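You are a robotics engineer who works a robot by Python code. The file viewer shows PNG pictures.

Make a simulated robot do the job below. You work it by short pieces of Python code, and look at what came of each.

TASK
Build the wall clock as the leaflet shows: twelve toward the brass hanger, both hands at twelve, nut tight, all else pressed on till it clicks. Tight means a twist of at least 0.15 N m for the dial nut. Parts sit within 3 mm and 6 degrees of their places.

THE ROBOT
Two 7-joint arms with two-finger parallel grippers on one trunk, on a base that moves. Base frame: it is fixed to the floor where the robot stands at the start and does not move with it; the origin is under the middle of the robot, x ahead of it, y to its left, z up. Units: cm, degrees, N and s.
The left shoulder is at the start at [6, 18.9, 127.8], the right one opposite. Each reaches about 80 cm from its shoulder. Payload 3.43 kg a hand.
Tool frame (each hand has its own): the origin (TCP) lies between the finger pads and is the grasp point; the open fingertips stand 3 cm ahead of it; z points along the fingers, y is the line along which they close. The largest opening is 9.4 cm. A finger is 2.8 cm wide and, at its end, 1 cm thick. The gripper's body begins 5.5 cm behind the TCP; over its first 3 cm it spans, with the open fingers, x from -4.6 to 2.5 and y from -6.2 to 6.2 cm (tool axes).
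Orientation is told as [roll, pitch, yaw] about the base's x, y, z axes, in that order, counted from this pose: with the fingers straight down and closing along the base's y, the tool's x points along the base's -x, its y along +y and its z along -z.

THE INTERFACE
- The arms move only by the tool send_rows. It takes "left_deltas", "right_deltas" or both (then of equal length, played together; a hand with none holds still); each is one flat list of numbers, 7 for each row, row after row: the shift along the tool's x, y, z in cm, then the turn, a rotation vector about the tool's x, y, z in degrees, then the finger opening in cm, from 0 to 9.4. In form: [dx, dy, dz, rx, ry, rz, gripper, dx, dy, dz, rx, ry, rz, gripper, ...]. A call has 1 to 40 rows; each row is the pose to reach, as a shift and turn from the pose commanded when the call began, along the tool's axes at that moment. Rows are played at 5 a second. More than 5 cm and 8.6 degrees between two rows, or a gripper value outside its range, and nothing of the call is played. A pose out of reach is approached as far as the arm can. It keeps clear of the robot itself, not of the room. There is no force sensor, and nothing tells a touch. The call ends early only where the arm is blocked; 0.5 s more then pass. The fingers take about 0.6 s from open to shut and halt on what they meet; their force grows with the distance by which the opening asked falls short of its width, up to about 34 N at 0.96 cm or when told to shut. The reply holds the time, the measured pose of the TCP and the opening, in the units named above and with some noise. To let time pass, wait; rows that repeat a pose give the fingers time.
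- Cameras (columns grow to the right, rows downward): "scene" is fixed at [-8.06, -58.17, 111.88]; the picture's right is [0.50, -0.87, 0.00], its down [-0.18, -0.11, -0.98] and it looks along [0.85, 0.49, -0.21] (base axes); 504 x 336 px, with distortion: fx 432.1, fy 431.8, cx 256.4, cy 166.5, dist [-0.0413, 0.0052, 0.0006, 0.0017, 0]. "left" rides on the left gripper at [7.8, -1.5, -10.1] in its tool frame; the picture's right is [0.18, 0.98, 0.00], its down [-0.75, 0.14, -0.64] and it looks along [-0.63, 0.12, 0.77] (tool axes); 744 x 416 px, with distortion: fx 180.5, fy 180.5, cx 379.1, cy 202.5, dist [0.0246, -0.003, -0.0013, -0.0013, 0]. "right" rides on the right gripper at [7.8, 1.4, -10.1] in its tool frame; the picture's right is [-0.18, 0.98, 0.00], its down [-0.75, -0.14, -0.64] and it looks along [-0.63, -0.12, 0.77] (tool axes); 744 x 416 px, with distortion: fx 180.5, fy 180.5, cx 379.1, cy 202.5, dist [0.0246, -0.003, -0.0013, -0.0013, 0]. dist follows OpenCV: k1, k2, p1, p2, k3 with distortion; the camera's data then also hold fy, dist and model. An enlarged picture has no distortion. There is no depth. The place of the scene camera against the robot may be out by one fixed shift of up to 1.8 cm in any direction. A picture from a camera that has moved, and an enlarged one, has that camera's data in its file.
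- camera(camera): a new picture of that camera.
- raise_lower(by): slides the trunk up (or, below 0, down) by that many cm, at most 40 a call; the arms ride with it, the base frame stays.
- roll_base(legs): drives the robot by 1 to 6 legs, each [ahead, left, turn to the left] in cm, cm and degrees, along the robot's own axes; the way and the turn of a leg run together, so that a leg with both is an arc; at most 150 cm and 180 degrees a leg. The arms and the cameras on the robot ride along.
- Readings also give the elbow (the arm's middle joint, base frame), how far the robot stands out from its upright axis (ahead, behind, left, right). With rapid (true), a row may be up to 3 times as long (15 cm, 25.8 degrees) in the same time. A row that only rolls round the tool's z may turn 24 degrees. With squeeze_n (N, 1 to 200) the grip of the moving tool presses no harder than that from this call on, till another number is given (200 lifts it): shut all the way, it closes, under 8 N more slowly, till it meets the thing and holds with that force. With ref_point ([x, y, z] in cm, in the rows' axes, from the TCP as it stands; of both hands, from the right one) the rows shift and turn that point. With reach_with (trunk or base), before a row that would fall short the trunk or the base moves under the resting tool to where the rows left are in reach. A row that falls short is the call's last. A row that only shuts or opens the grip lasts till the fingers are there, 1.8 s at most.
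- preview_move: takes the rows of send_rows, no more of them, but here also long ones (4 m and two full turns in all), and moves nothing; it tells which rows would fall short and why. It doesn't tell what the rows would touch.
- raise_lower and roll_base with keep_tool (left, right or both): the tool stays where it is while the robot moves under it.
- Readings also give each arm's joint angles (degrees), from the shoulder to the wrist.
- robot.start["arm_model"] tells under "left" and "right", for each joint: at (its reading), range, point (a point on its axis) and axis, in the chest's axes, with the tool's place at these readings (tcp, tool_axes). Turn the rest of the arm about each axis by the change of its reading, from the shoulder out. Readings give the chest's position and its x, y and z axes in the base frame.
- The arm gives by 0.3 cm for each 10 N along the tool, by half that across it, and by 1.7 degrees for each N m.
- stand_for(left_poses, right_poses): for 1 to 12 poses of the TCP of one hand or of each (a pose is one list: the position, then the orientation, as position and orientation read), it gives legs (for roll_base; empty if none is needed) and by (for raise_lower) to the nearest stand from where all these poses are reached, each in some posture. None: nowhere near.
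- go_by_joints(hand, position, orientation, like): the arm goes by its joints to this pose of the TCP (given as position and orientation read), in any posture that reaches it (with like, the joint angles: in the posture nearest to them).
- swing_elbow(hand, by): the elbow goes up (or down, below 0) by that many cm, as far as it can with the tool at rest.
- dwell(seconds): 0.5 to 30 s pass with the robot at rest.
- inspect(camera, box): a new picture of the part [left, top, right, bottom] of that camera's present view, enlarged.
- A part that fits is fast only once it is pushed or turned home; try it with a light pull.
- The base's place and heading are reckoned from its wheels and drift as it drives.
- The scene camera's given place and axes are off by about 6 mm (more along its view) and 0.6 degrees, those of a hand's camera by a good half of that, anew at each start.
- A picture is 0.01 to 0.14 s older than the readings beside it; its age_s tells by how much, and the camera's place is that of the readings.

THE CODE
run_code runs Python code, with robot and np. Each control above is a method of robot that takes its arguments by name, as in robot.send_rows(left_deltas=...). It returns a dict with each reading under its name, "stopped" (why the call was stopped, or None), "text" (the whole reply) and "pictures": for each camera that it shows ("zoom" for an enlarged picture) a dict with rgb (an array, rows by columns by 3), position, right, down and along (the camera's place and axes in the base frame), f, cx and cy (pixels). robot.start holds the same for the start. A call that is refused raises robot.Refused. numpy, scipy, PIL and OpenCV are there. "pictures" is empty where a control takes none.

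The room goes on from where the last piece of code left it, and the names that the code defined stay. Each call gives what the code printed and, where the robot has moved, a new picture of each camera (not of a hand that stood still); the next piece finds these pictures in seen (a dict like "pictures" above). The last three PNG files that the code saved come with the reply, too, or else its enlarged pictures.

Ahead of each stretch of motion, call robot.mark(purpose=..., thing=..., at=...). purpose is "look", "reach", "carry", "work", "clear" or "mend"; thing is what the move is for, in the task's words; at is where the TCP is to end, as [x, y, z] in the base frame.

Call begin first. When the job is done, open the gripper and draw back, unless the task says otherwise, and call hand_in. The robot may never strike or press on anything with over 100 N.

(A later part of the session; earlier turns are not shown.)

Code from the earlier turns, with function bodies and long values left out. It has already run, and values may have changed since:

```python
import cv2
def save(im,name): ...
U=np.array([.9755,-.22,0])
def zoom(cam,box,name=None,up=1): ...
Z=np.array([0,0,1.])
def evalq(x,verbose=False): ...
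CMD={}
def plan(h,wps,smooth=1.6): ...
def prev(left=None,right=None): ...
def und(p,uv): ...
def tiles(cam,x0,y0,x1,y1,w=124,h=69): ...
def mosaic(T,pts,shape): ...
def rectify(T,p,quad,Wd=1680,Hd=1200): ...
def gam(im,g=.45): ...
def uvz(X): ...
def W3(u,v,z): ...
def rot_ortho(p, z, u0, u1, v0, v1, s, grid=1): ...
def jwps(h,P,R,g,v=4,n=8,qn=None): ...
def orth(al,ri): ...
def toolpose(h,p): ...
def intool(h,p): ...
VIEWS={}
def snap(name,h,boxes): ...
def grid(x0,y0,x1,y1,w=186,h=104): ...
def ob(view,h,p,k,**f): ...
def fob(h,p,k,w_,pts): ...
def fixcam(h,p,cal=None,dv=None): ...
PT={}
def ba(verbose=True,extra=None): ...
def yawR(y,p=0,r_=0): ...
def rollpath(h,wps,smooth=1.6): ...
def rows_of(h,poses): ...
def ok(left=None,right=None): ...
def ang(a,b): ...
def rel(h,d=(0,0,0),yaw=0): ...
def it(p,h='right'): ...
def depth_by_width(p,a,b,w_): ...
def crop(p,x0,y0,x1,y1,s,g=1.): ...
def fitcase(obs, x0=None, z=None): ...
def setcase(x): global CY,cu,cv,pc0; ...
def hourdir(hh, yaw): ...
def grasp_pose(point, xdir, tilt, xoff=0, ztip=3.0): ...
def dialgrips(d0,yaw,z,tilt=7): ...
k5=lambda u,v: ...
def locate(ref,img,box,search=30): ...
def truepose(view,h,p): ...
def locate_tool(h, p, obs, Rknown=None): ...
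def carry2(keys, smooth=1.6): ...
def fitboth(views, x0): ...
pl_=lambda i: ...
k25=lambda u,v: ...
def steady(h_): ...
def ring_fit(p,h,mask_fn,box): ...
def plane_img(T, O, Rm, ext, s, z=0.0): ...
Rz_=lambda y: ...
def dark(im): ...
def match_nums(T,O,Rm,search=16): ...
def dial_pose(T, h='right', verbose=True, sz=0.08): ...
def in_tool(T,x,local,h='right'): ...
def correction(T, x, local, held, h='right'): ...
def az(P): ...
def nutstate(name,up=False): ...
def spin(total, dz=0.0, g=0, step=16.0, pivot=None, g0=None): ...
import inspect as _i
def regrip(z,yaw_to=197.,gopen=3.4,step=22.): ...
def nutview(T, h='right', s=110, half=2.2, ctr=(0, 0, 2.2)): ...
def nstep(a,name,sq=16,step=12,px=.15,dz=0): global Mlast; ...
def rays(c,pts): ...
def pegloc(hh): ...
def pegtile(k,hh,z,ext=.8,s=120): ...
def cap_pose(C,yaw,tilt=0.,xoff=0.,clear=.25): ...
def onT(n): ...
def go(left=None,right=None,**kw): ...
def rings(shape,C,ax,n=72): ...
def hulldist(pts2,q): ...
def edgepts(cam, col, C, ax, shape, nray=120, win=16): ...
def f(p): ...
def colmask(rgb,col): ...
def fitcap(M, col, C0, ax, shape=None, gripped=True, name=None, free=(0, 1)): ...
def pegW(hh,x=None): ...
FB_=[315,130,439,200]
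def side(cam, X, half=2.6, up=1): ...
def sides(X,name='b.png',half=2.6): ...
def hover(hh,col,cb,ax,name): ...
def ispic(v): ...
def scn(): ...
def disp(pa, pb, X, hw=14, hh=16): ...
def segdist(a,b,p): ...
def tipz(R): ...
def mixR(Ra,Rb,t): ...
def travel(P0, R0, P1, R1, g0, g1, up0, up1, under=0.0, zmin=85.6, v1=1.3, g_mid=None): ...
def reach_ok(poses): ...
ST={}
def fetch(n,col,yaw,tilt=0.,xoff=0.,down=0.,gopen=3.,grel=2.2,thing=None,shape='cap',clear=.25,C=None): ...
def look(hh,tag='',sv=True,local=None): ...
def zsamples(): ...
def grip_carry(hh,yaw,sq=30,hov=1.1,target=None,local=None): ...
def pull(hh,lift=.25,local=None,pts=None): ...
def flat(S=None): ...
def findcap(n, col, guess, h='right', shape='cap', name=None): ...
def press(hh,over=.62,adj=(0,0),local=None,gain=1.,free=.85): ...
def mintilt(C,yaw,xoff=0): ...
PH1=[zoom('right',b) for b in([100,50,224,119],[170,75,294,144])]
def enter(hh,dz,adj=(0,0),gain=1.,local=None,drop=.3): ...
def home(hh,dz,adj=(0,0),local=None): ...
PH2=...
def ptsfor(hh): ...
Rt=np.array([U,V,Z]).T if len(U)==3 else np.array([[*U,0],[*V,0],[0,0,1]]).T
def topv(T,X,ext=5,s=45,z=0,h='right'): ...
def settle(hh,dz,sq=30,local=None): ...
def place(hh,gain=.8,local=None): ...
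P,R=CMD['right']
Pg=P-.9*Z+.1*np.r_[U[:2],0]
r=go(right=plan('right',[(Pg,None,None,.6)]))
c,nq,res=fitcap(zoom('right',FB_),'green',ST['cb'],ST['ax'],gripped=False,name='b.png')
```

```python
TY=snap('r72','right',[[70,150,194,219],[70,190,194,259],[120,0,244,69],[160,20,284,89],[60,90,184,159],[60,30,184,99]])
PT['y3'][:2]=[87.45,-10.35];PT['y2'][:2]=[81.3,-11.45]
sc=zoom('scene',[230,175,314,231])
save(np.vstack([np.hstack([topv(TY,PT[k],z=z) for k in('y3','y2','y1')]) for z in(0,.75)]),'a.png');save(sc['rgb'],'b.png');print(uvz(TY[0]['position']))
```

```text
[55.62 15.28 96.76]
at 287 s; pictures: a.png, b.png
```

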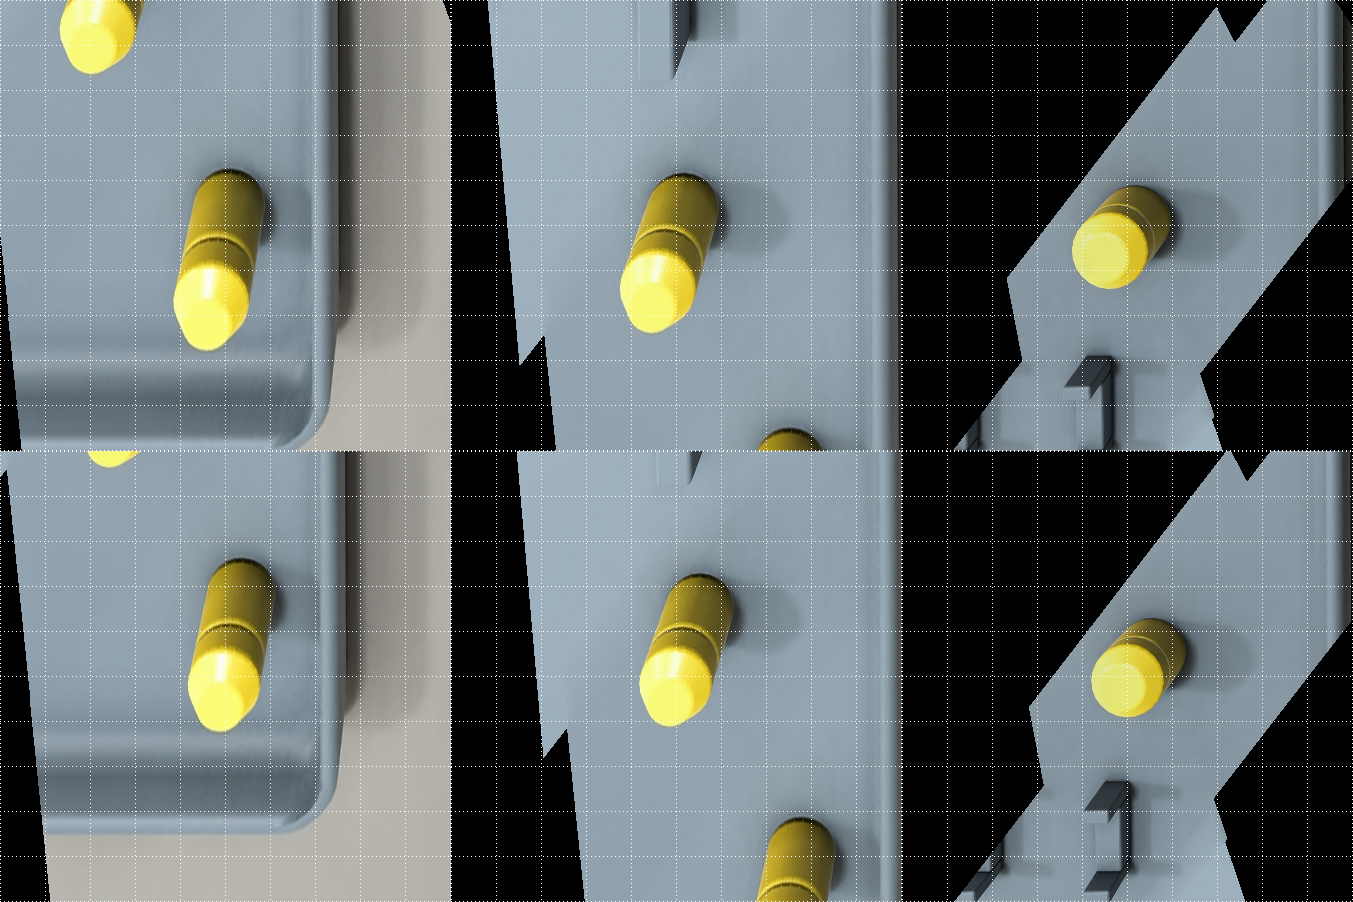

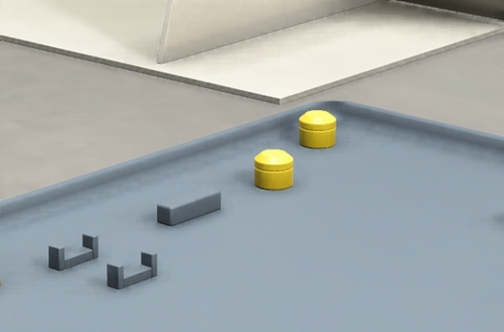

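```python
setcase([68.15,11.8,-17.2])
fetch('y2','yellow',0,6,xoff=.15,down=.3,clear=.25,gopen=3.0,grel=2.1);flat()
if abs(ST['cb']-ST['c0'])[:2].max()<.45:
    Y3=findcap('y3','yellow',PT['y3']);TY3=snap('r73','right',[[360,170,484,239],[420,150,544,219]])
    d=grip_carry(5,12)
```

```text
right [ 81.17 -11.42  83.92] [0.1, -5.7, 0.2] open 3.0 err [0.03 0.03 0.1 ] rot err [0.1 0.3 0.2] q [-17.8, 78.5, 5.4, 48.9, -0.5, 41.3, 4.7]
t 290.9 stopped None chest [24.05, 4.0, 118.79]
cap off the grasp point [ 0.12 -0.09 -0.01] 120 0.98
dial since the press {'p1': [-0.01, -0.02, 0.96], 'p4': [-0.01, -0.03, 0.62], 'p7': [0.01, -0.03, 0.99], 'p10': [-0.04, -0.03, 0.93], 'nut': [-0.01, -0.03, 0.61]}
y3 right [ 87.39 -10.48  80.45] moved [-0.06 -0.13] 55 0.37
open 1.5 z [ 0.1  -0.02 -0.01  0.16] 0.06
right [74.86 13.28 87.72] [-0.3, -5.7, 12.1] open 1.5 err [ 0.11 -0.01 -0.06] rot err [-0.4  0.2  0.1] q [-44.2, 76.5, 3.8, 46.7, -2.6, 47.5, 20.6]
t 294.6 stopped None chest [24.06, 4.12, 118.8]
dial [ 68.14  11.64  83.25 -17.  ] numerals [2, 3, 4, 5, 6, 7, 8, 9] rms 0.001
cap [ 0.28 -0.    3.41] 33 0.5 to seat [-0.17 -0.12 -1.1 ]
at 295 s; pictures: scene, right, a.png
```

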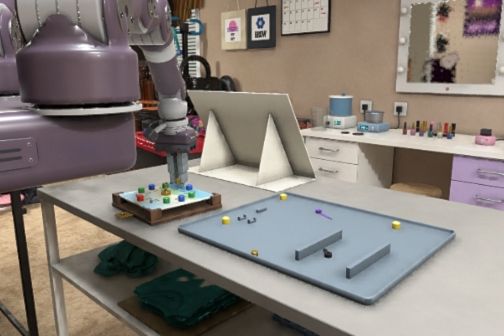

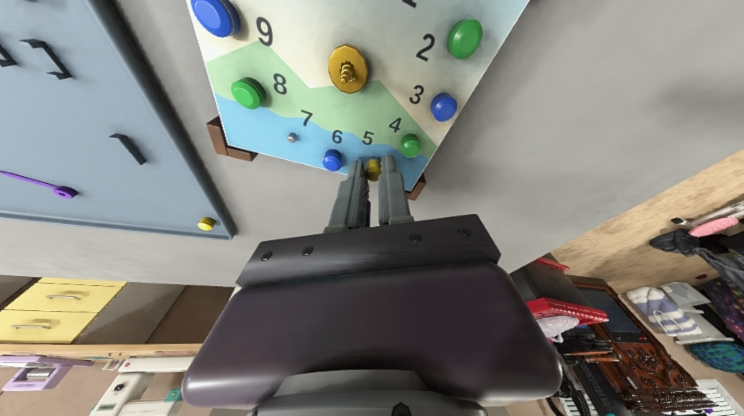

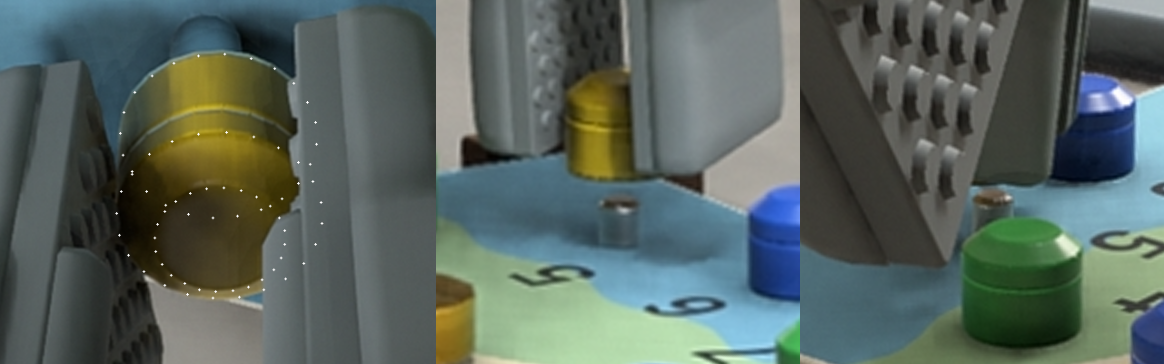

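```python
place(5,gain=.68)
```

```text
right [74.68 13.26 87.03] [-0.3, -5.8, 12.1] open 1.5 err [0.05 0.05 0.08] rot err [-0.3  0.1  0.1] q [-44.4, 76.8, 4.3, 47.0, -3.0, 46.4, 21.1]
t 295.9 stopped None chest [24.09, 4.1, 118.8]
dial [ 68.12  11.65  83.17 -17.04] numerals [2, 3, 4, 5, 6, 7, 8, 9] rms 0.001
cap [ 0.27 -0.01  3.42] 33 0.54 to seat [ 0.03 -0.06 -0.37]
right [74.78 13.15 86.74] [0.2, -6.2, 12.0] open 1.5 err [ 0.15 -0.06  0.78] rot err [ 0.2 -0.2  0. ] q [-44.2, 77.3, 4.4, 46.6, -2.6, 45.8, 20.7]
t 297.0 stopped None chest [23.8, 4.11, 118.85]
dial [ 68.08  11.76  83.11 -16.98] numerals [2, 3, 4, 5, 6, 7, 8, 9] rms 0.001
cap [ 0.28 -0.03  3.42] 35 0.97 to seat [-0.03  0.01 -0.04]
right [74.59 13.12 86.87] [0.2, -5.7, 11.9] open 1.54 err [-0.04 -0.09  0.03] rot err [ 0.1  0.3 -0.1] q [-44.2, 76.8, 4.6, 47.1, -2.4, 45.9, 20.5]
t 298.3 stopped None chest [23.98, 4.2, 118.87]
rise {'p3': [0.13, 0.98], 'p4': [0.13, 0.97], 'p6': [0.24, 0.98], 'p7': [0.22, 0.99], 'nut': [0.13, 0.98]}
dial [ 68.09  11.76  83.38 -16.87] numerals [2, 3, 4, 5, 6, 7, 8, 9] rms 0.011
cap [ 0.06 -0.08  3.44] 37 1.61 to seat [-0.17  0.02  0.08]
at 298 s; pictures: scene, right, a.png
```

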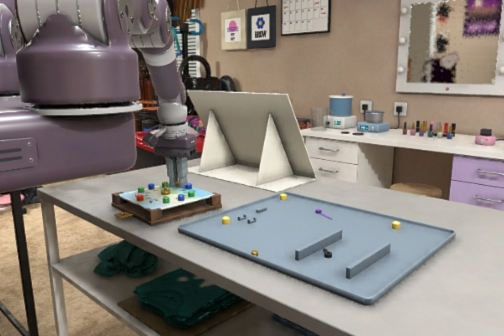

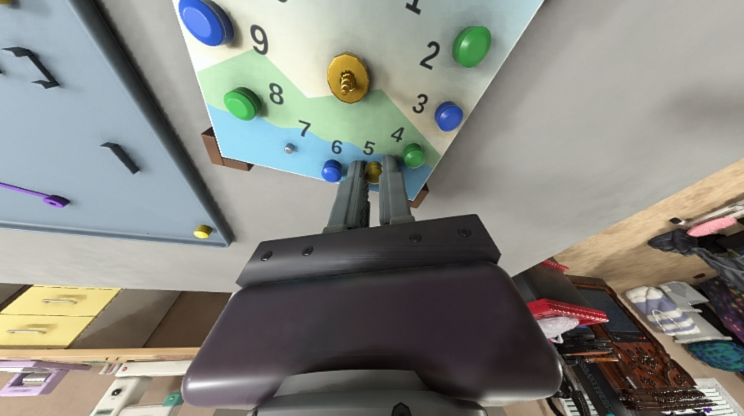

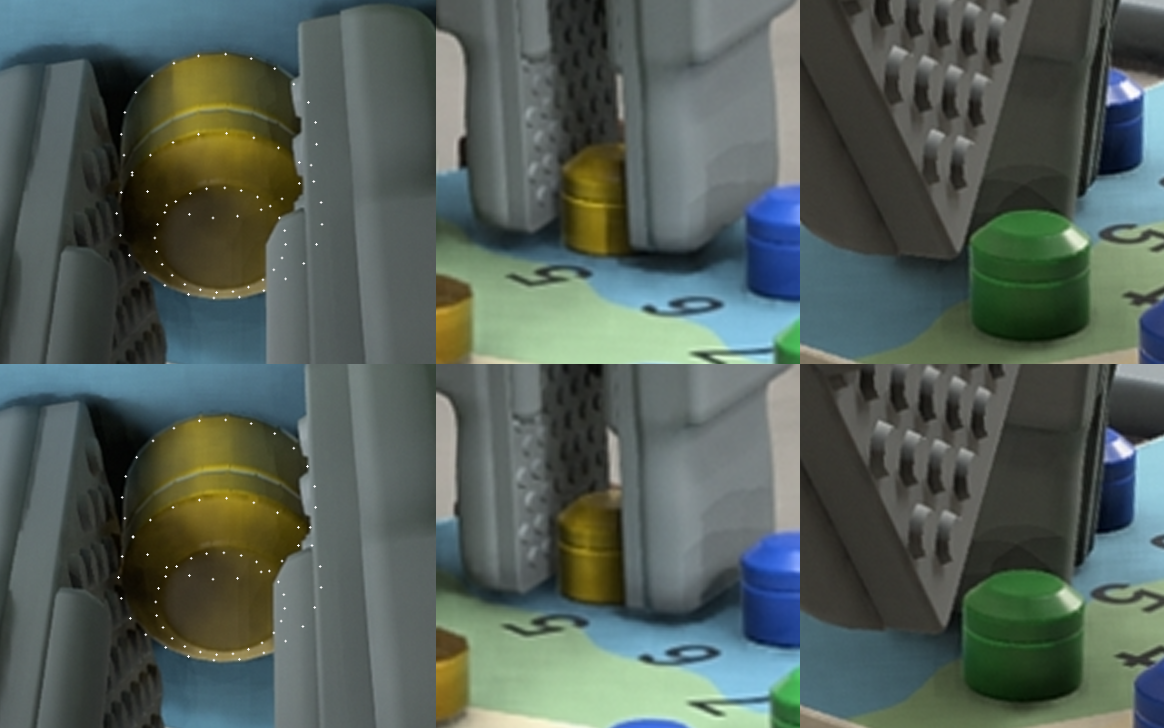

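```python
save(np.hstack([topv(TY3,PT['y3'],ext=4,s=60,z=z) for z in(0,.75)]),'a.png');print(uvz(TY3[0]['position']))
def fingerpts(g):
    xs=np.linspace(-1.4,1.4,15);ys=np.linspace(g/2,g/2+1.1,4);return np.array([[x,s_*y,z] for x in xs for y in ys for s_ in(-1,1) for z in(3,2.7,2.4)])
def rimclear(yaw,tilt,xoff,g,clear=.27,vr=2.0,ur=3.2,hr=.75):
    C=onT('y3');Pg,Rg=cap_pose(C,yaw,tilt,xoff,clear);X=(Pg+fingerpts(g)@Rg.T-C)@Rt
    d1=np.maximum(vr-X[:,1],X[:,2]-hr).min();d2=np.maximum(ur-X[:,0],X[:,2]-hr).min();return round(d1,2),round(d2,2)
for yw in(30,40,45,50,55,60):
    tl=mintilt(onT('y3'),yw,.4);print(yw,tl,[rimclear(yw,tl+1,xo,2.5) for xo in(0,.3,.5)] if tl is not None else None)
```

```text
[72.99  6.15 93.03]
30 14 [(np.float64(0.01), np.float64(0.61)), (np.float64(-0.05), np.float64(0.4)), (np.float64(-0.09), np.float64(0.26))]
40 16 [(np.float64(0.12), np.float64(0.52)), (np.float64(0.04), np.float64(0.35)), (np.float64(0.02), np.float64(0.31))]
45 16 [(np.float64(0.13), np.float64(0.5)), (np.float64(0.08), np.float64(0.34)), (np.float64(0.02), np.float64(0.31))]
50 18 [(np.float64(0.25), np.float64(0.5)), (np.float64(0.17), np.float64(0.4)), (np.float64(0.14), np.float64(0.37))]
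55 22 [(np.float64(0.42), np.float64(0.57)), (np.float64(0.34), np.float64(0.5)), (np.float64(0.26), np.float64(0.5))]
60 None None
at 298 s; pictures: scene, a.png
```

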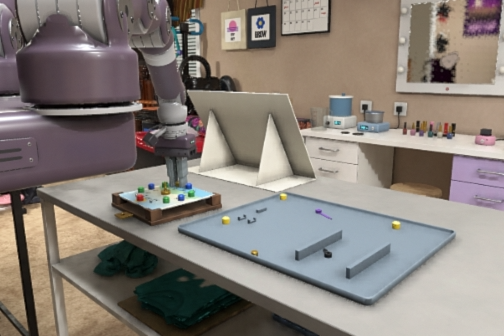

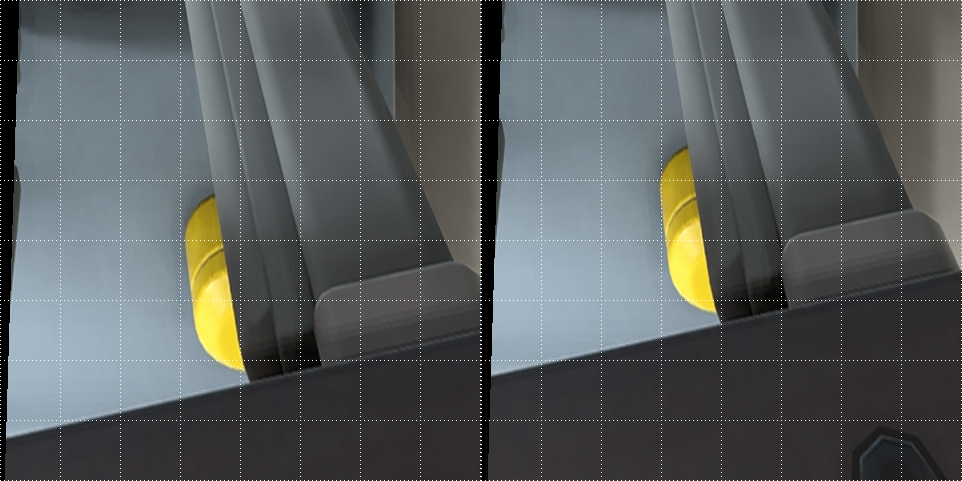

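```python
Y3=findcap('y3','yellow',PT['y3']);PT['y3'][:2]=[87.45,-10.42]
print(mintilt(onT('y3'),51,.4),rimclear(51,20,.4,2.5,.22))
setcase([68.08,11.75,-16.95])
fetch('y3','yellow',51,20,xoff=.4,down=.3,clear=.22,gopen=2.5,grel=2.1,stop=1.1);flat()
zoom('right',[315,120,501,224],'b.png')
```

```text
y3 right [ 87.43 -10.29  80.45] moved [-0.02  0.06] 120 0.46
18 (np.float64(0.12), np.float64(0.39))
right [ 86.93 -11.    85.1 ] [0.2, -20.1, 51.1] open 2.44 err [-0.11 -0.07  0.07] rot err [0.2 0.1 0.2] q [-12.5, 93.7, -4.5, 29.3, 20.7, 50.7, -63.6]
t 302.3 stopped None chest [24.0, 4.06, 118.57]
cap off the grasp point [-0.12  0.01  0.04] 120 1.54
dial since the press {'p1': [-0.02, 0.01, 0.97], 'p4': [-0.03, 0.0, 0.95], 'p7': [-0.02, -0.0, 0.99], 'p10': [-0.06, -0.0, 0.98], 'nut': [-0.03, 0.0, 0.99]}
at 302 s; pictures: scene, right, a.png, b.png
```

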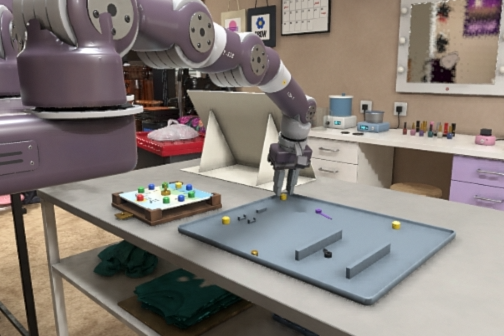

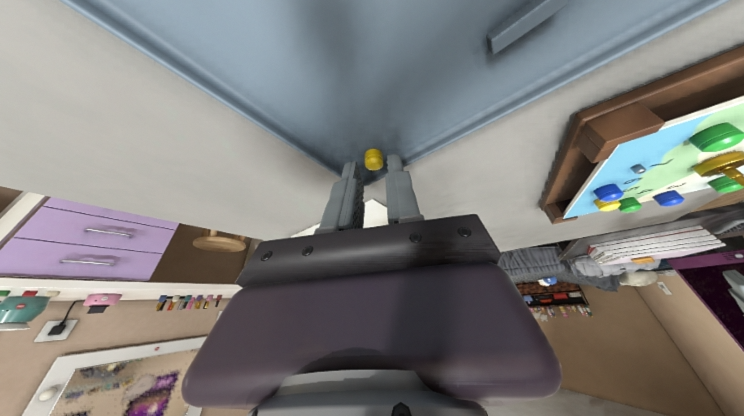

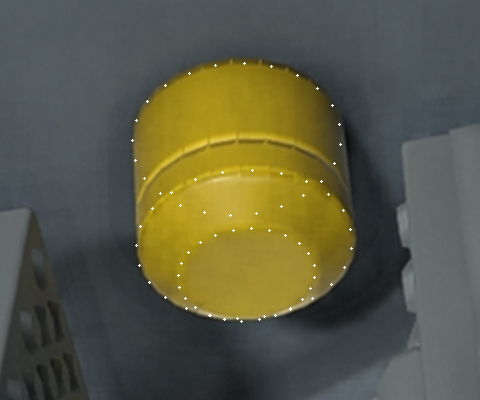

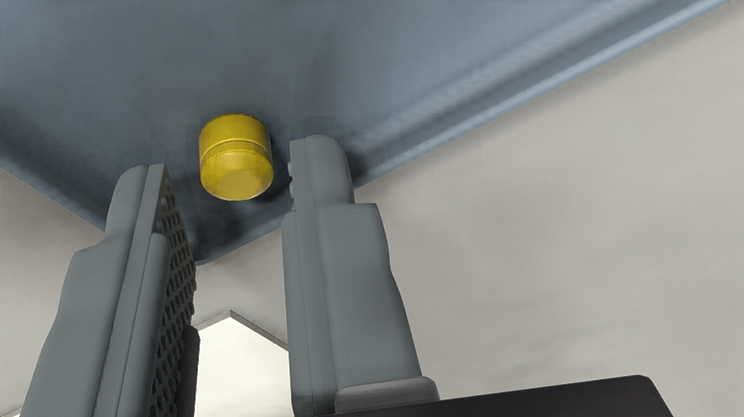

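```python
P,R=CMD['right'];Pg=P-1.1*Z-.06*R[:,1]
robot.mark(purpose='reach',thing='yellow cap',at=[float(v) for v in Pg])
r=go(right=plan('right',[(Pg,None,None,.6)]))
ST['cb']=ST['cb']+1.1*ST['ax']
c,nq,res=fitcap(zoom('right',FB_),'yellow',ST['cb'],ST['ax'],gripped=False,name='b.png');print(c.round(2));ST['cb']=c
if r['right_position'][2]-Pg[2]<.25: d=grip_carry(7,42)
```

```text
right [ 87.21 -11.03  83.89] [0.2, -20.1, 51.1] open 2.42 err [ 0.12 -0.07 -0.04] rot err [0.2 0.1 0.2] q [-12.4, 101.7, -9.2, 21.7, 19.5, 54.7, -61.8]
t 303.6 stopped None chest [24.0, 4.04, 118.57]
[0.48 0.19 3.53]
open 1.48 z [-0.04 -0.08 -0.08 -0.13] -0.06
right [71.88  6.39 87.56] [0.1, -19.9, 42.0] open 1.48 err [-0.31  0.09 -0.22] rot err [0.  0.1 0. ] q [-35.9, 53.7, 18.7, 79.1, 34.8, 11.7, -52.6]
t 307.1 stopped None chest [24.01, 4.17, 118.2]
dial [ 68.04  11.8   83.28 -17.07] numerals [1, 2, 3, 4, 5, 8, 9, 10, 11, 12] rms 0.002
cap [ 0.49 -0.03  3.47] 37 0.53 to seat [ 0.22 -0.13 -0.9 ]
at 307 s; pictures: scene, right, b.png, a.png
```

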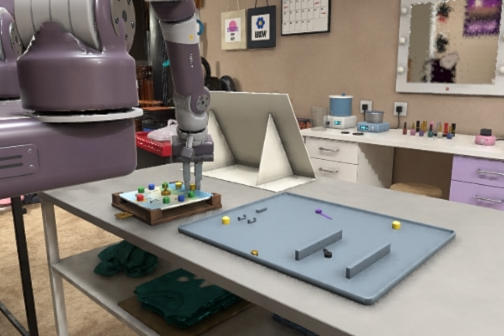

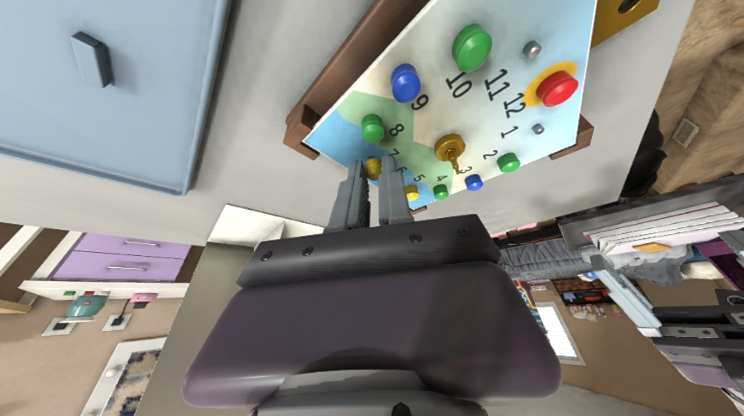

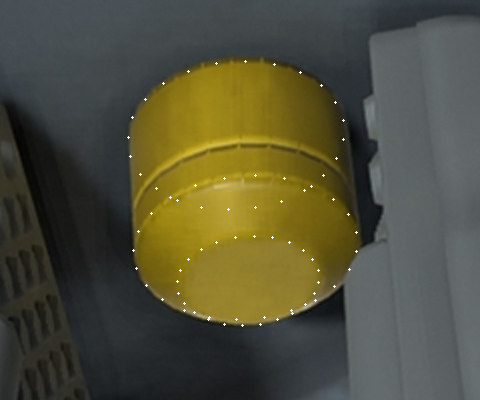

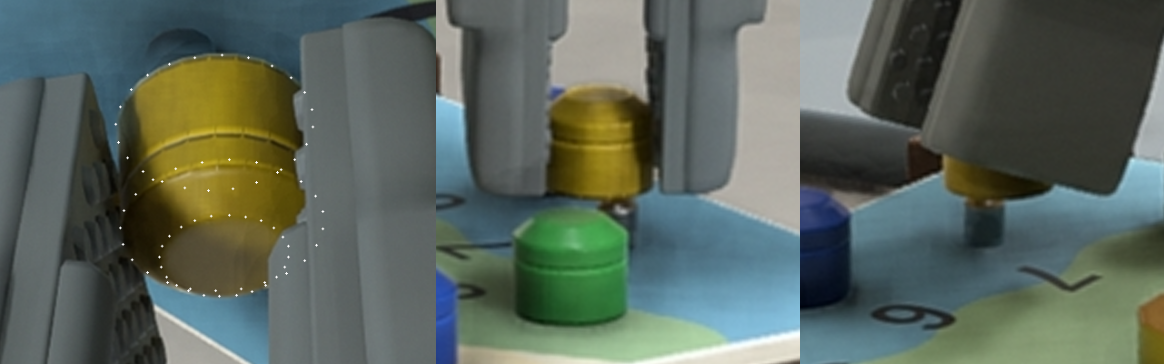

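```python
place(7,gain=.78)
```

```text
right [72.23  6.14 87.06] [0.2, -19.9, 42.0] open 1.48 err [-0.13 -0.06 -0.1 ] rot err [0.1 0.2 0.1] q [-35.5, 54.7, 18.9, 77.8, 35.2, 12.0, -53.4]
t 308.3 stopped None chest [24.0, 4.19, 118.2]
dial [ 68.15  11.79  83.22 -17.  ] numerals [1, 2, 3, 4, 5, 6, 8, 9, 10, 11] rms 0.004
cap [ 0.49 -0.04  3.47] 37 0.51 to seat [-0.08  0.07 -0.37]
right [72.3   6.22 86.73] [0.2, -20.1, 42.2] open 1.48 err [-0.06  0.02  0.56] rot err [0.2 0.1 0.3] q [-35.5, 55.2, 19.6, 76.6, 36.2, 11.8, -54.5]
t 309.4 stopped None chest [23.79, 4.1, 118.23]
dial [ 68.15  11.66  83.23 -16.95] numerals [1, 2, 3, 4, 5, 6, 8, 9, 10, 11] rms 0.006
cap [ 0.49 -0.05  3.47] 37 0.91 to seat [-0.05  0.02  0.01]
right [72.33  6.12 86.72] [0.1, -20.1, 42.1] open 1.56 err [-0.03 -0.08 -0.15] rot err [ 0.1 -0.   0.1] q [-35.6, 54.6, 20.0, 77.1, 36.5, 11.5, -54.7]
t 310.8 stopped None chest [23.98, 4.18, 118.23]
rise {'p5': [0.14, 0.94], 'p6': [0.09, 0.9], 'p8': [0.12, 0.99], 'p9': [0.08, 0.99], 'nut': [0.08, 0.97]}
dial [ 68.02  11.62  83.3  -16.79] numerals [1, 2, 3, 4, 5, 8, 9, 10, 11] rms 0.027
cap [ 0.39 -0.08  3.51] 39 1.44 to seat [-0.13 -0.04  0.04]
at 311 s; pictures: scene, right, a.png
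```

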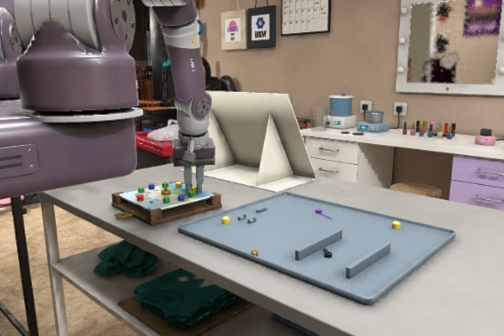

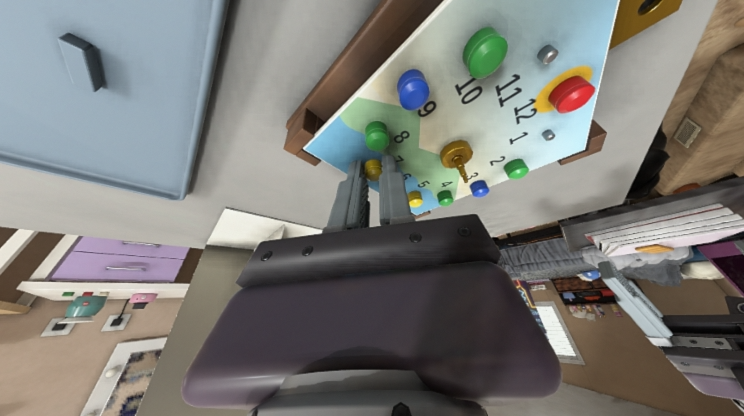

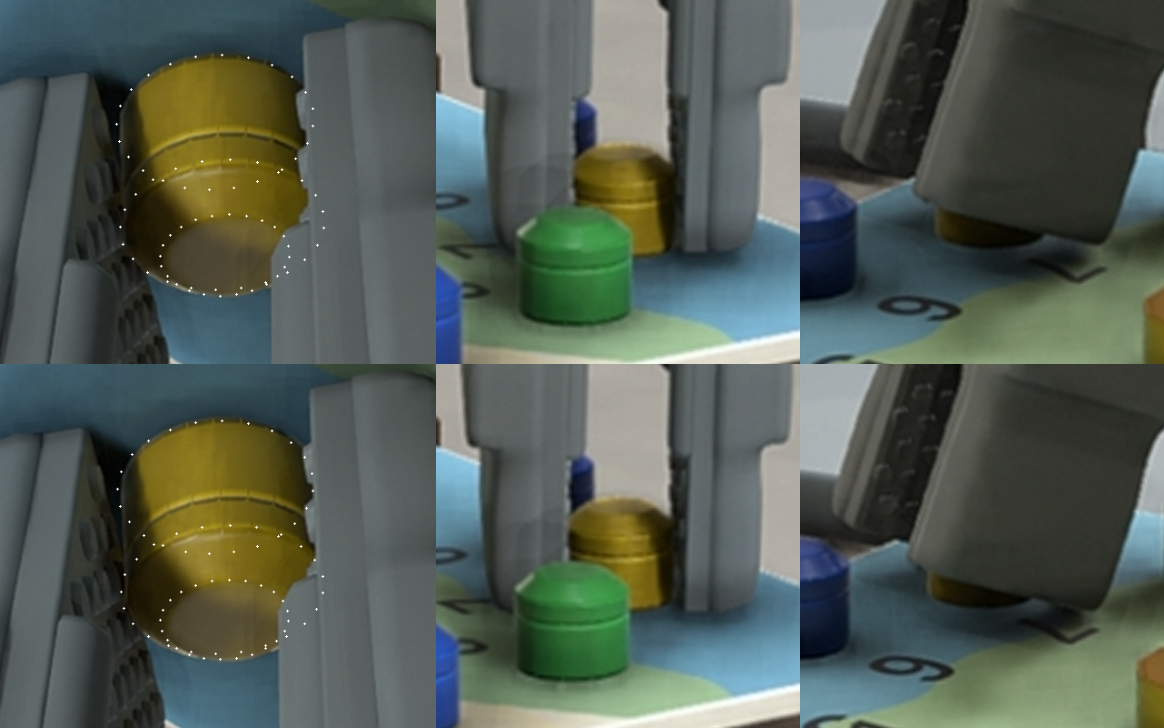

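```python
setcase([68.1,11.75,-16.95])
PT['y4'][:2]=[80.08,-40.22];print(mintilt(onT('y4'),-5,.2))
fetch('y4','yellow',-5,9,xoff=.25,down=.2,clear=.25,gopen=3.0,grel=2.1);flat()
if abs(ST['cb']-ST['c0'])[:2].max()<.45:
    TH=snap('r74','right',grid(400,0,744,120,124,69));d=grip_carry(1,36)
```

```text
8
right [ 80.17 -40.34  84.03] [0.0, -9.1, -5.0] open 3.02 err [ 0.31 -0.14  0.16] rot err [-0.  -0.1 -0. ] q [12.1, 91.1, -4.2, 34.2, 4.1, 50.4, -22.7]
t 315.9 stopped None chest [23.96, 4.09, 118.36]
cap off the grasp point [ 0.1   0.22 -0.02] 115 1.9
dial since the press {'p1': [-0.02, 0.0, 0.99], 'p4': [-0.02, 0.01, 0.95], 'p7': [-0.03, 0.01, 0.88], 'p10': [-0.08, -0.01, 0.92], 'nut': [-0.03, 0.0, 0.87]}
open 1.49 z [ 0.16  0.05  0.04 -0.05] 0.05
right [63.38 16.62 87.73] [-0.1, -8.8, 35.9] open 1.49 err [-0.02  0.04 -0.09] rot err [-0.2  0.1 -0.1] q [-53.7, 57.6, 12.4, 78.4, -1.7, 22.8, 6.1]
t 321.1 stopped None chest [23.89, 4.14, 118.56]
dial [ 68.19  11.88  83.16 -16.93] numerals [5, 6, 7, 8, 9, 10, 11, 12] rms 0.003
cap [ 0.37 -0.03  3.45] 35 1.01 to seat [-0.03  0.06 -0.99]
at 321 s; pictures: scene, right, a.png
```

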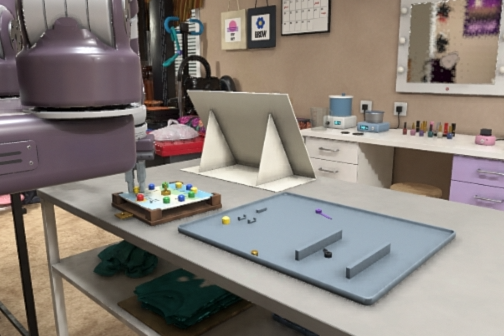

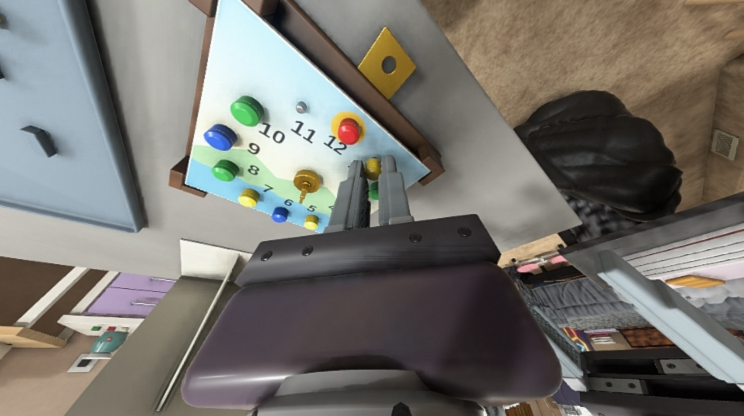

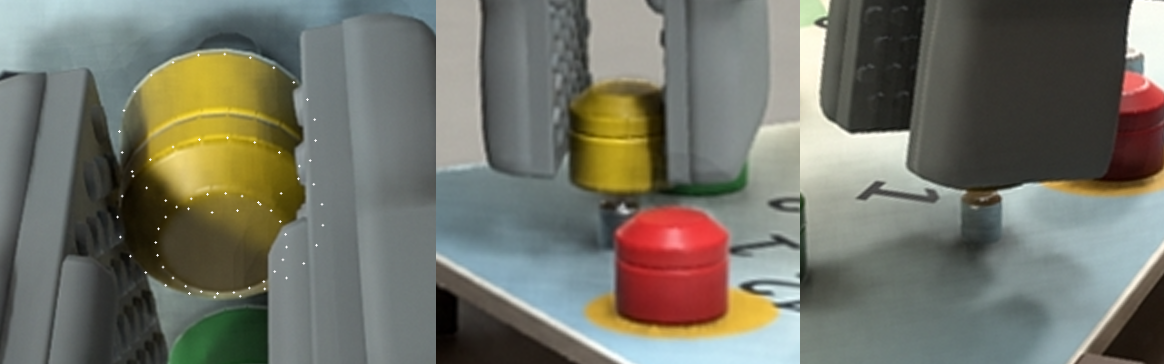

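```python
place(1,gain=.7)
```

```text
right [63.32 16.73 87.39] [0.1, -8.9, 35.9] open 1.49 err [-0.06  0.1   0.29] rot err [ 0.   0.1 -0.1] q [-53.9, 58.0, 12.6, 78.2, -2.0, 22.2, 6.5]
t 322.2 stopped None chest [23.87, 4.13, 118.57]
dial [ 68.17  11.81  83.19 -16.86] numerals [5, 6, 7, 8, 9, 10, 11, 12] rms 0.003
cap [ 0.36 -0.03  3.45] 35 1.09 to seat [ 0.12 -0.04 -0.63]
not entered
at 322 s; pictures: scene, right, a.png
```

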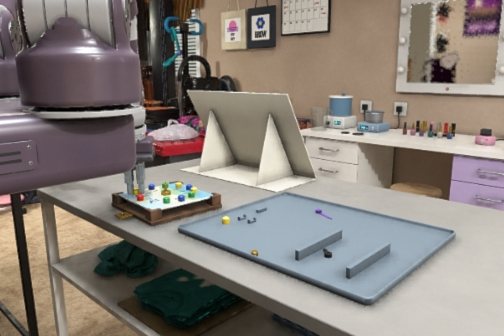

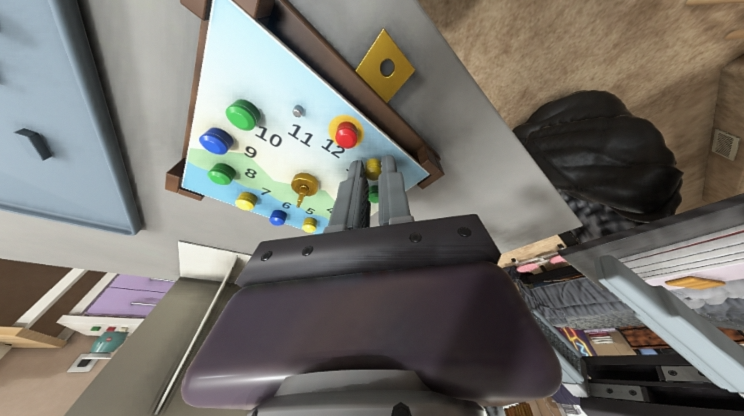

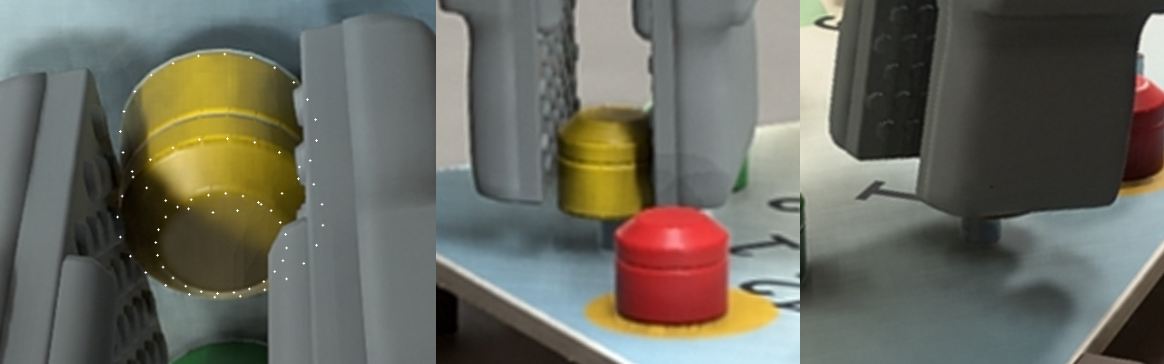

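```python
def slide(hh,gain=.85,local=None):
    P,R=CMD['right'];s_=gain*np.r_[ST['d'][:2],0];P1=P+s_+.14*Z
    robot.mark(purpose='carry',thing=ST['thing'],at=[float(v) for v in P1-.2*Z])
    r=go(right=[(P+.4*s_+.14*Z,R,0),(P1,R,0),(P1-.08*Z,R,0),(P1-.2*Z,R,0)]);return look(hh,'e',local=local)
d=slide(1)
if d[2]>-.5 and np.linalg.norm(d[:2])<.13:
    d=home(1,-d[2]+.62)
    if abs(d[2])<.14 and ST['err']<.95: pull(1,lift=.2)
```

```text
right [63.37 16.49 87.03] [-0.1, -8.7, 35.9] open 1.49 err [-0.11 -0.1  -0.01] rot err [-0.3  0.2 -0.1] q [-53.8, 58.4, 12.5, 77.8, -1.8, 22.4, 6.2]
t 323.0 stopped None chest [23.89, 4.14, 118.56]
dial [ 68.13  11.71  83.23 -16.87] numerals [5, 6, 7, 8, 9, 10, 11, 12] rms 0.002
cap [ 0.36 -0.05  3.45] 36 1.0 to seat [-0.01  0.   -0.38]
right [63.38 16.74 86.79] [0.0, -8.9, 35.8] open 1.49 err [-0.1   0.15  0.75] rot err [-0.1  0.1 -0.2] q [-53.8, 59.2, 12.6, 77.2, -1.9, 22.0, 6.3]
t 324.1 stopped None chest [23.72, 4.15, 118.59]
dial [ 68.13  11.7   83.1  -16.8 ] numerals [5, 6, 7, 8, 9, 10, 11, 12] rms 0.002
cap [ 0.37 -0.06  3.45] 36 1.41 to seat [-0.05 -0.01 -0.  ]
right [63.39 16.63 86.72] [-0.1, -8.9, 35.8] open 1.56 err [-0.09  0.04 -0.16] rot err [-0.1  0.  -0.2] q [-53.9, 58.8, 12.7, 77.5, -2.1, 22.0, 6.7]
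t 325.3 stopped None chest [24.05, 4.35, 118.55]
rise {'p11': [0.25, 0.97], 'p12': [0.29, 0.99], 'p2': [0.28, 0.99], 'p3': [0.17, 0.97], 'nut': [0.17, 0.99]}
dial [ 68.32  11.77  83.22 -16.84] numerals [5, 6, 7, 8, 9, 10, 11, 12] rms 0.027
cap [ 0.24 -0.1   3.47] 38 2.03 to seat [-0.01 -0.09 -0.17]
at 325 s; pictures: scene, right, a.png
```

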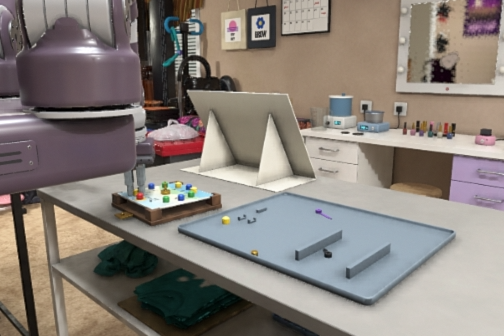

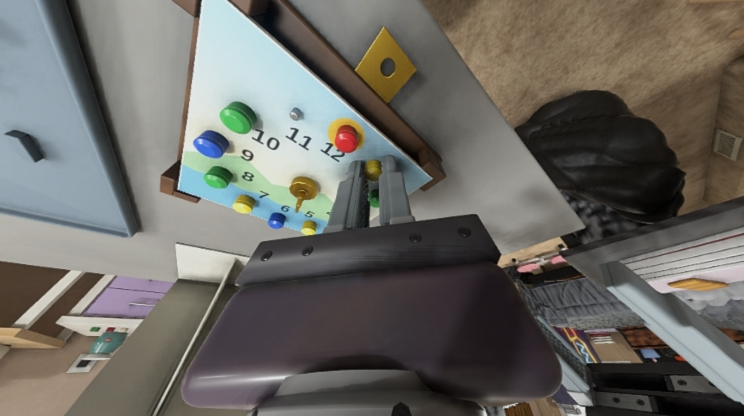

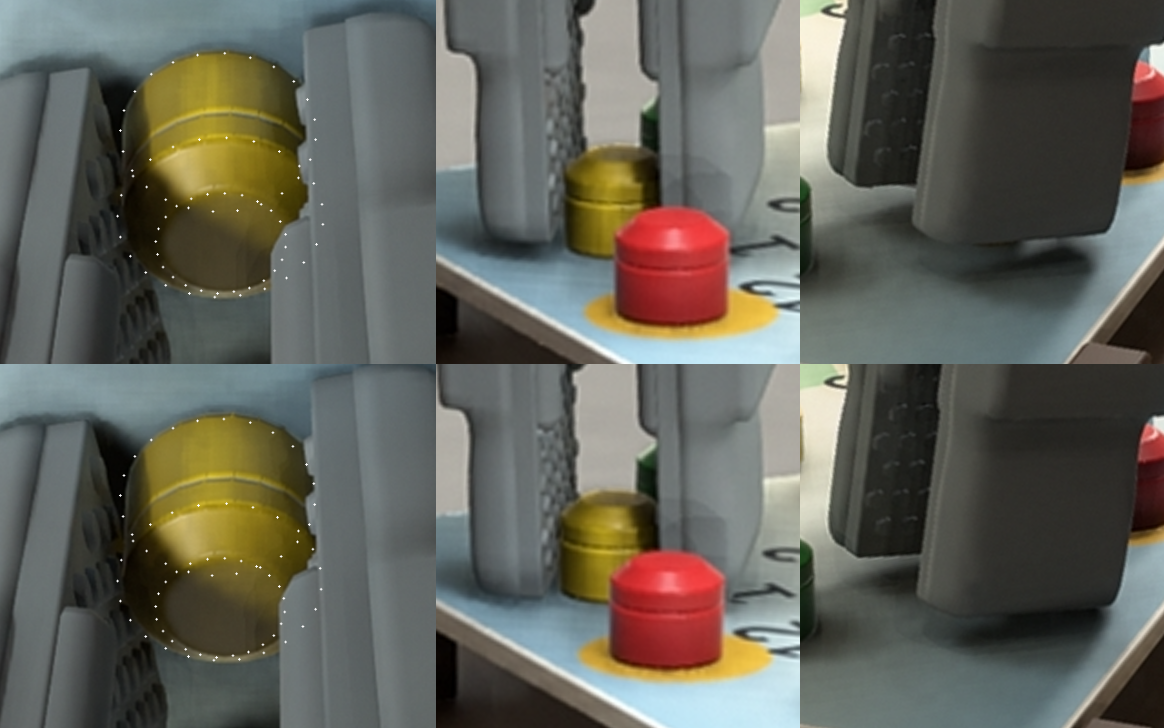

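```python
setcase([68.15,11.77,-16.85])
PT['y1'][:2]=[65.18,-7.7]
fetch('y1','yellow',5,0,xoff=0,down=.3,clear=.25,gopen=3.0,grel=2.1);flat()
if abs(ST['cb']-ST['c0'])[:2].max()<.45:
    d=grip_carry(11,13)
```

```text
right [65.3 -7.8 83.8] [-0.1, 0.2, 5.1] open 2.95 err [ 0.12 -0.1   0.1 ] rot err [-0.1  0.2  0.1] q [-24.5, 53.7, 20.3, 88.0, 0.1, 18.1, 6.1]
t 329.1 stopped None chest [23.98, 4.07, 118.58]
cap off the grasp point [ 0.04 -0.02  0.  ] 119 0.97
dial since the press {'p1': [0.02, 0.0, 0.62], 'p4': [-0.02, 0.02, 0.92], 'p7': [-0.01, 0.01, 0.94], 'p10': [-0.0, 0.02, 0.99], 'nut': [-0.02, 0.02, 0.95]}
open 1.51 z [0.1  0.12 0.09 0.11] 0.09
right [61.45 10.21 87.7 ] [0.1, 0.4, 13.0] open 1.51 err [-0.11 -0.01  0.01] rot err [ 0.   0.4 -0. ] q [-48.7, 52.8, 16.4, 82.9, 0.5, 28.1, 22.0]
t 332.7 stopped None chest [23.89, 4.23, 118.57]
dial [ 68.17  11.8   83.16 -16.82] numerals [1, 2] rms 0.001
cap [-0.02 -0.02  3.34] 33 0.47 to seat [ 0.14 -0.07 -1.18]
at 333 s; pictures: scene, right, a.png
```

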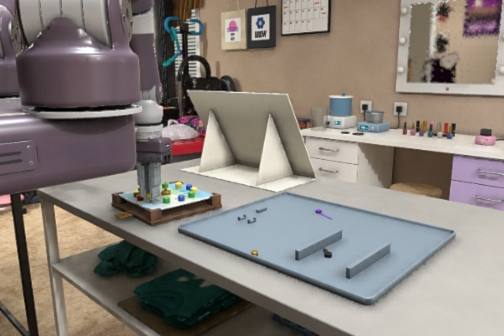

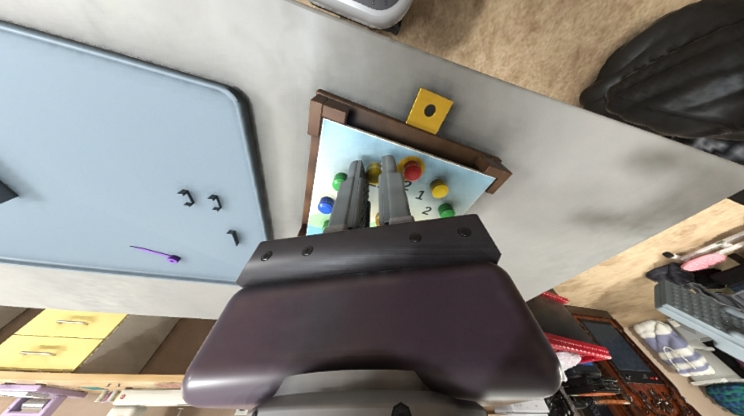

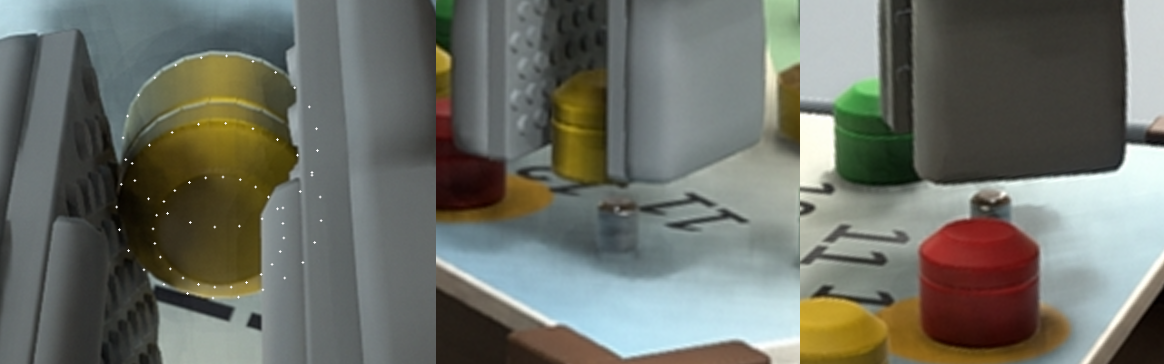

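```python
place(11,gain=.68)
```

```text
right [61.65 10.14 86.75] [0.0, 0.4, 12.9] open 1.51 err [-0.01 -0.04 -0.05] rot err [-0.1  0.4 -0.1] q [-48.5, 54.3, 16.5, 81.8, 0.5, 27.6, 21.8]
t 334.1 stopped None chest [23.9, 4.24, 118.57]
dial [ 68.13  11.87  83.21 -16.83] numerals [1, 2] rms 0.001
cap [-0.02 -0.02  3.34] 34 0.55 to seat [-0.04  0.02 -0.21]
right [61.6  10.17 86.52] [0.0, 0.3, 13.0] open 1.51 err [-0.06 -0.01  0.55] rot err [-0.1  0.3 -0. ] q [-48.5, 54.8, 16.5, 81.2, 0.5, 27.7, 21.8]
t 335.4 stopped None chest [23.78, 4.11, 118.68]
dial [ 68.21  11.75  83.15 -16.87] numerals [1, 2] rms 0.001
cap [-0.02 -0.02  3.34] 31 0.89 to seat [ 0.01  0.01 -0.06]
right [61.62 10.14 86.65] [0.1, 0.3, 12.9] open 1.58 err [-0.04 -0.04 -0.07] rot err [ 0.   0.3 -0.1] q [-48.6, 54.2, 16.7, 81.9, 0.6, 27.2, 21.7]
t 336.6 stopped None chest [23.96, 4.27, 118.64]
rise {'p9': [0.1, 0.99], 'p10': [0.15, 0.99], 'p12': [0.18, 1.0], 'p1': [0.18, 0.97], 'nut': [0.1, 0.99]}
dial [ 68.19  11.75  83.22 -16.84] numerals [1, 2] rms 0.001
cap [-0.05 -0.05  3.34] 35 1.4 to seat [ 0.03  0.06 -0.09]
at 337 s; pictures: scene, right, a.png
```

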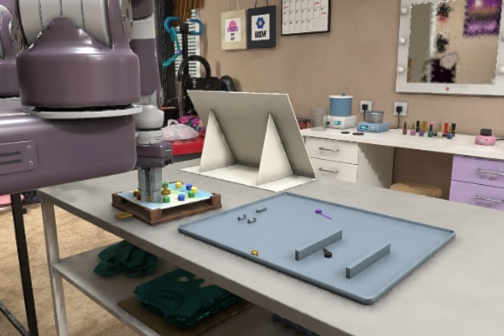

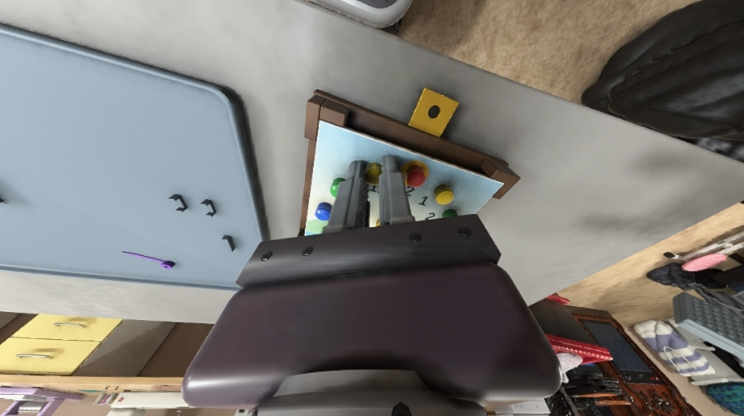

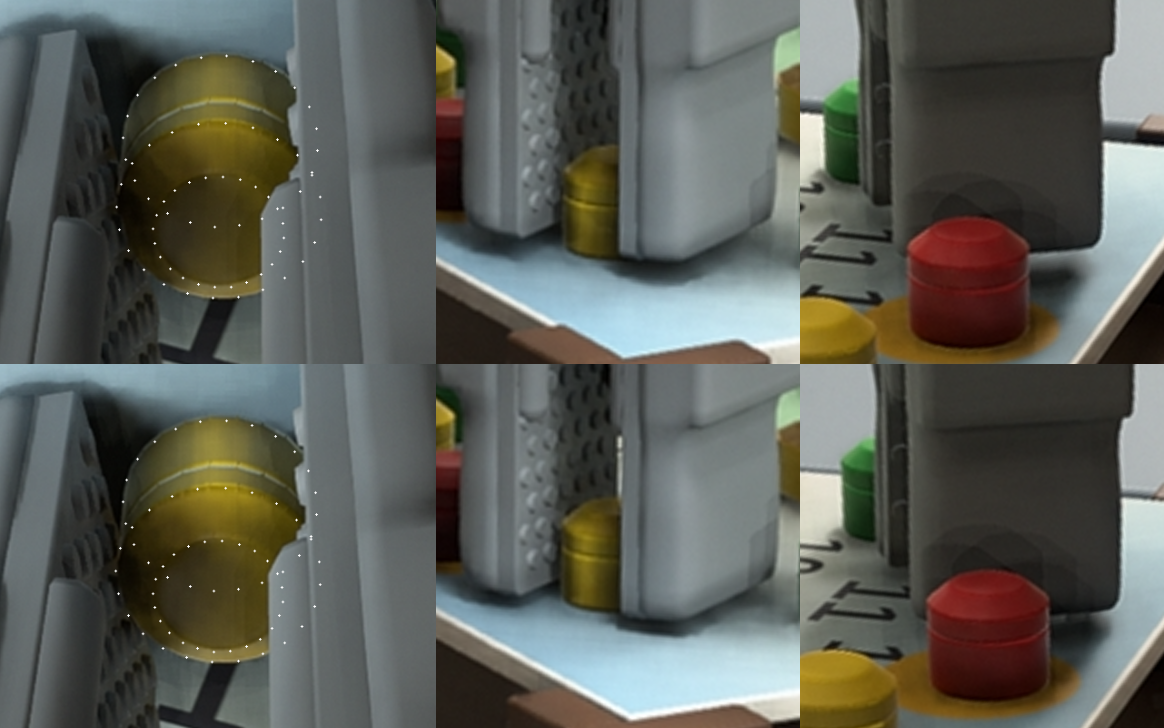

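```python
HH=W3(65.4,-19.2,81)
a,ca=side('scene',np.r_[(HH+W3(1,1,0)-W3(0,0,0))[:2],81.],3.2);b,cb2=side('scene',np.r_[80.3,-24.3,81.],3.2)
save(cv2.resize(gam(np.hstack([a,b])),None,fx=1.5,fy=1.5,interpolation=cv2.INTER_CUBIC),'b.png')
Hc=HH+W3(1.2,1.2,0)-W3(0,0,0)
ims=[gam(topv(VIEWS[k]['T'],Hc,ext=3.5,s=64)) for k in('r51','r74','r4')]
ims2=[topv(T_,np.array([80.2,-24.4]),ext=3.5,s=64) for T_ in(PH1,PH2,VIEWS['r4']['T'])]
save(np.vstack([np.hstack(ims),np.hstack(ims2)]),'a.png')
print([uvz(T_[0]['position']).round(1) for T_ in(VIEWS['r51']['T'],TH,VIEWS['r4']['T'],PH1,PH2)])
```

```text
[array([ 83.5, -22.6,  96.1]), array([ 77.7, -21.5,  92.6]), array([69.3, -3.8, 93.6]), array([78.7,  3.5, 92. ]), array([ 75. , -13.6,  93.2])]
at 337 s; pictures: b.png, a.png
```

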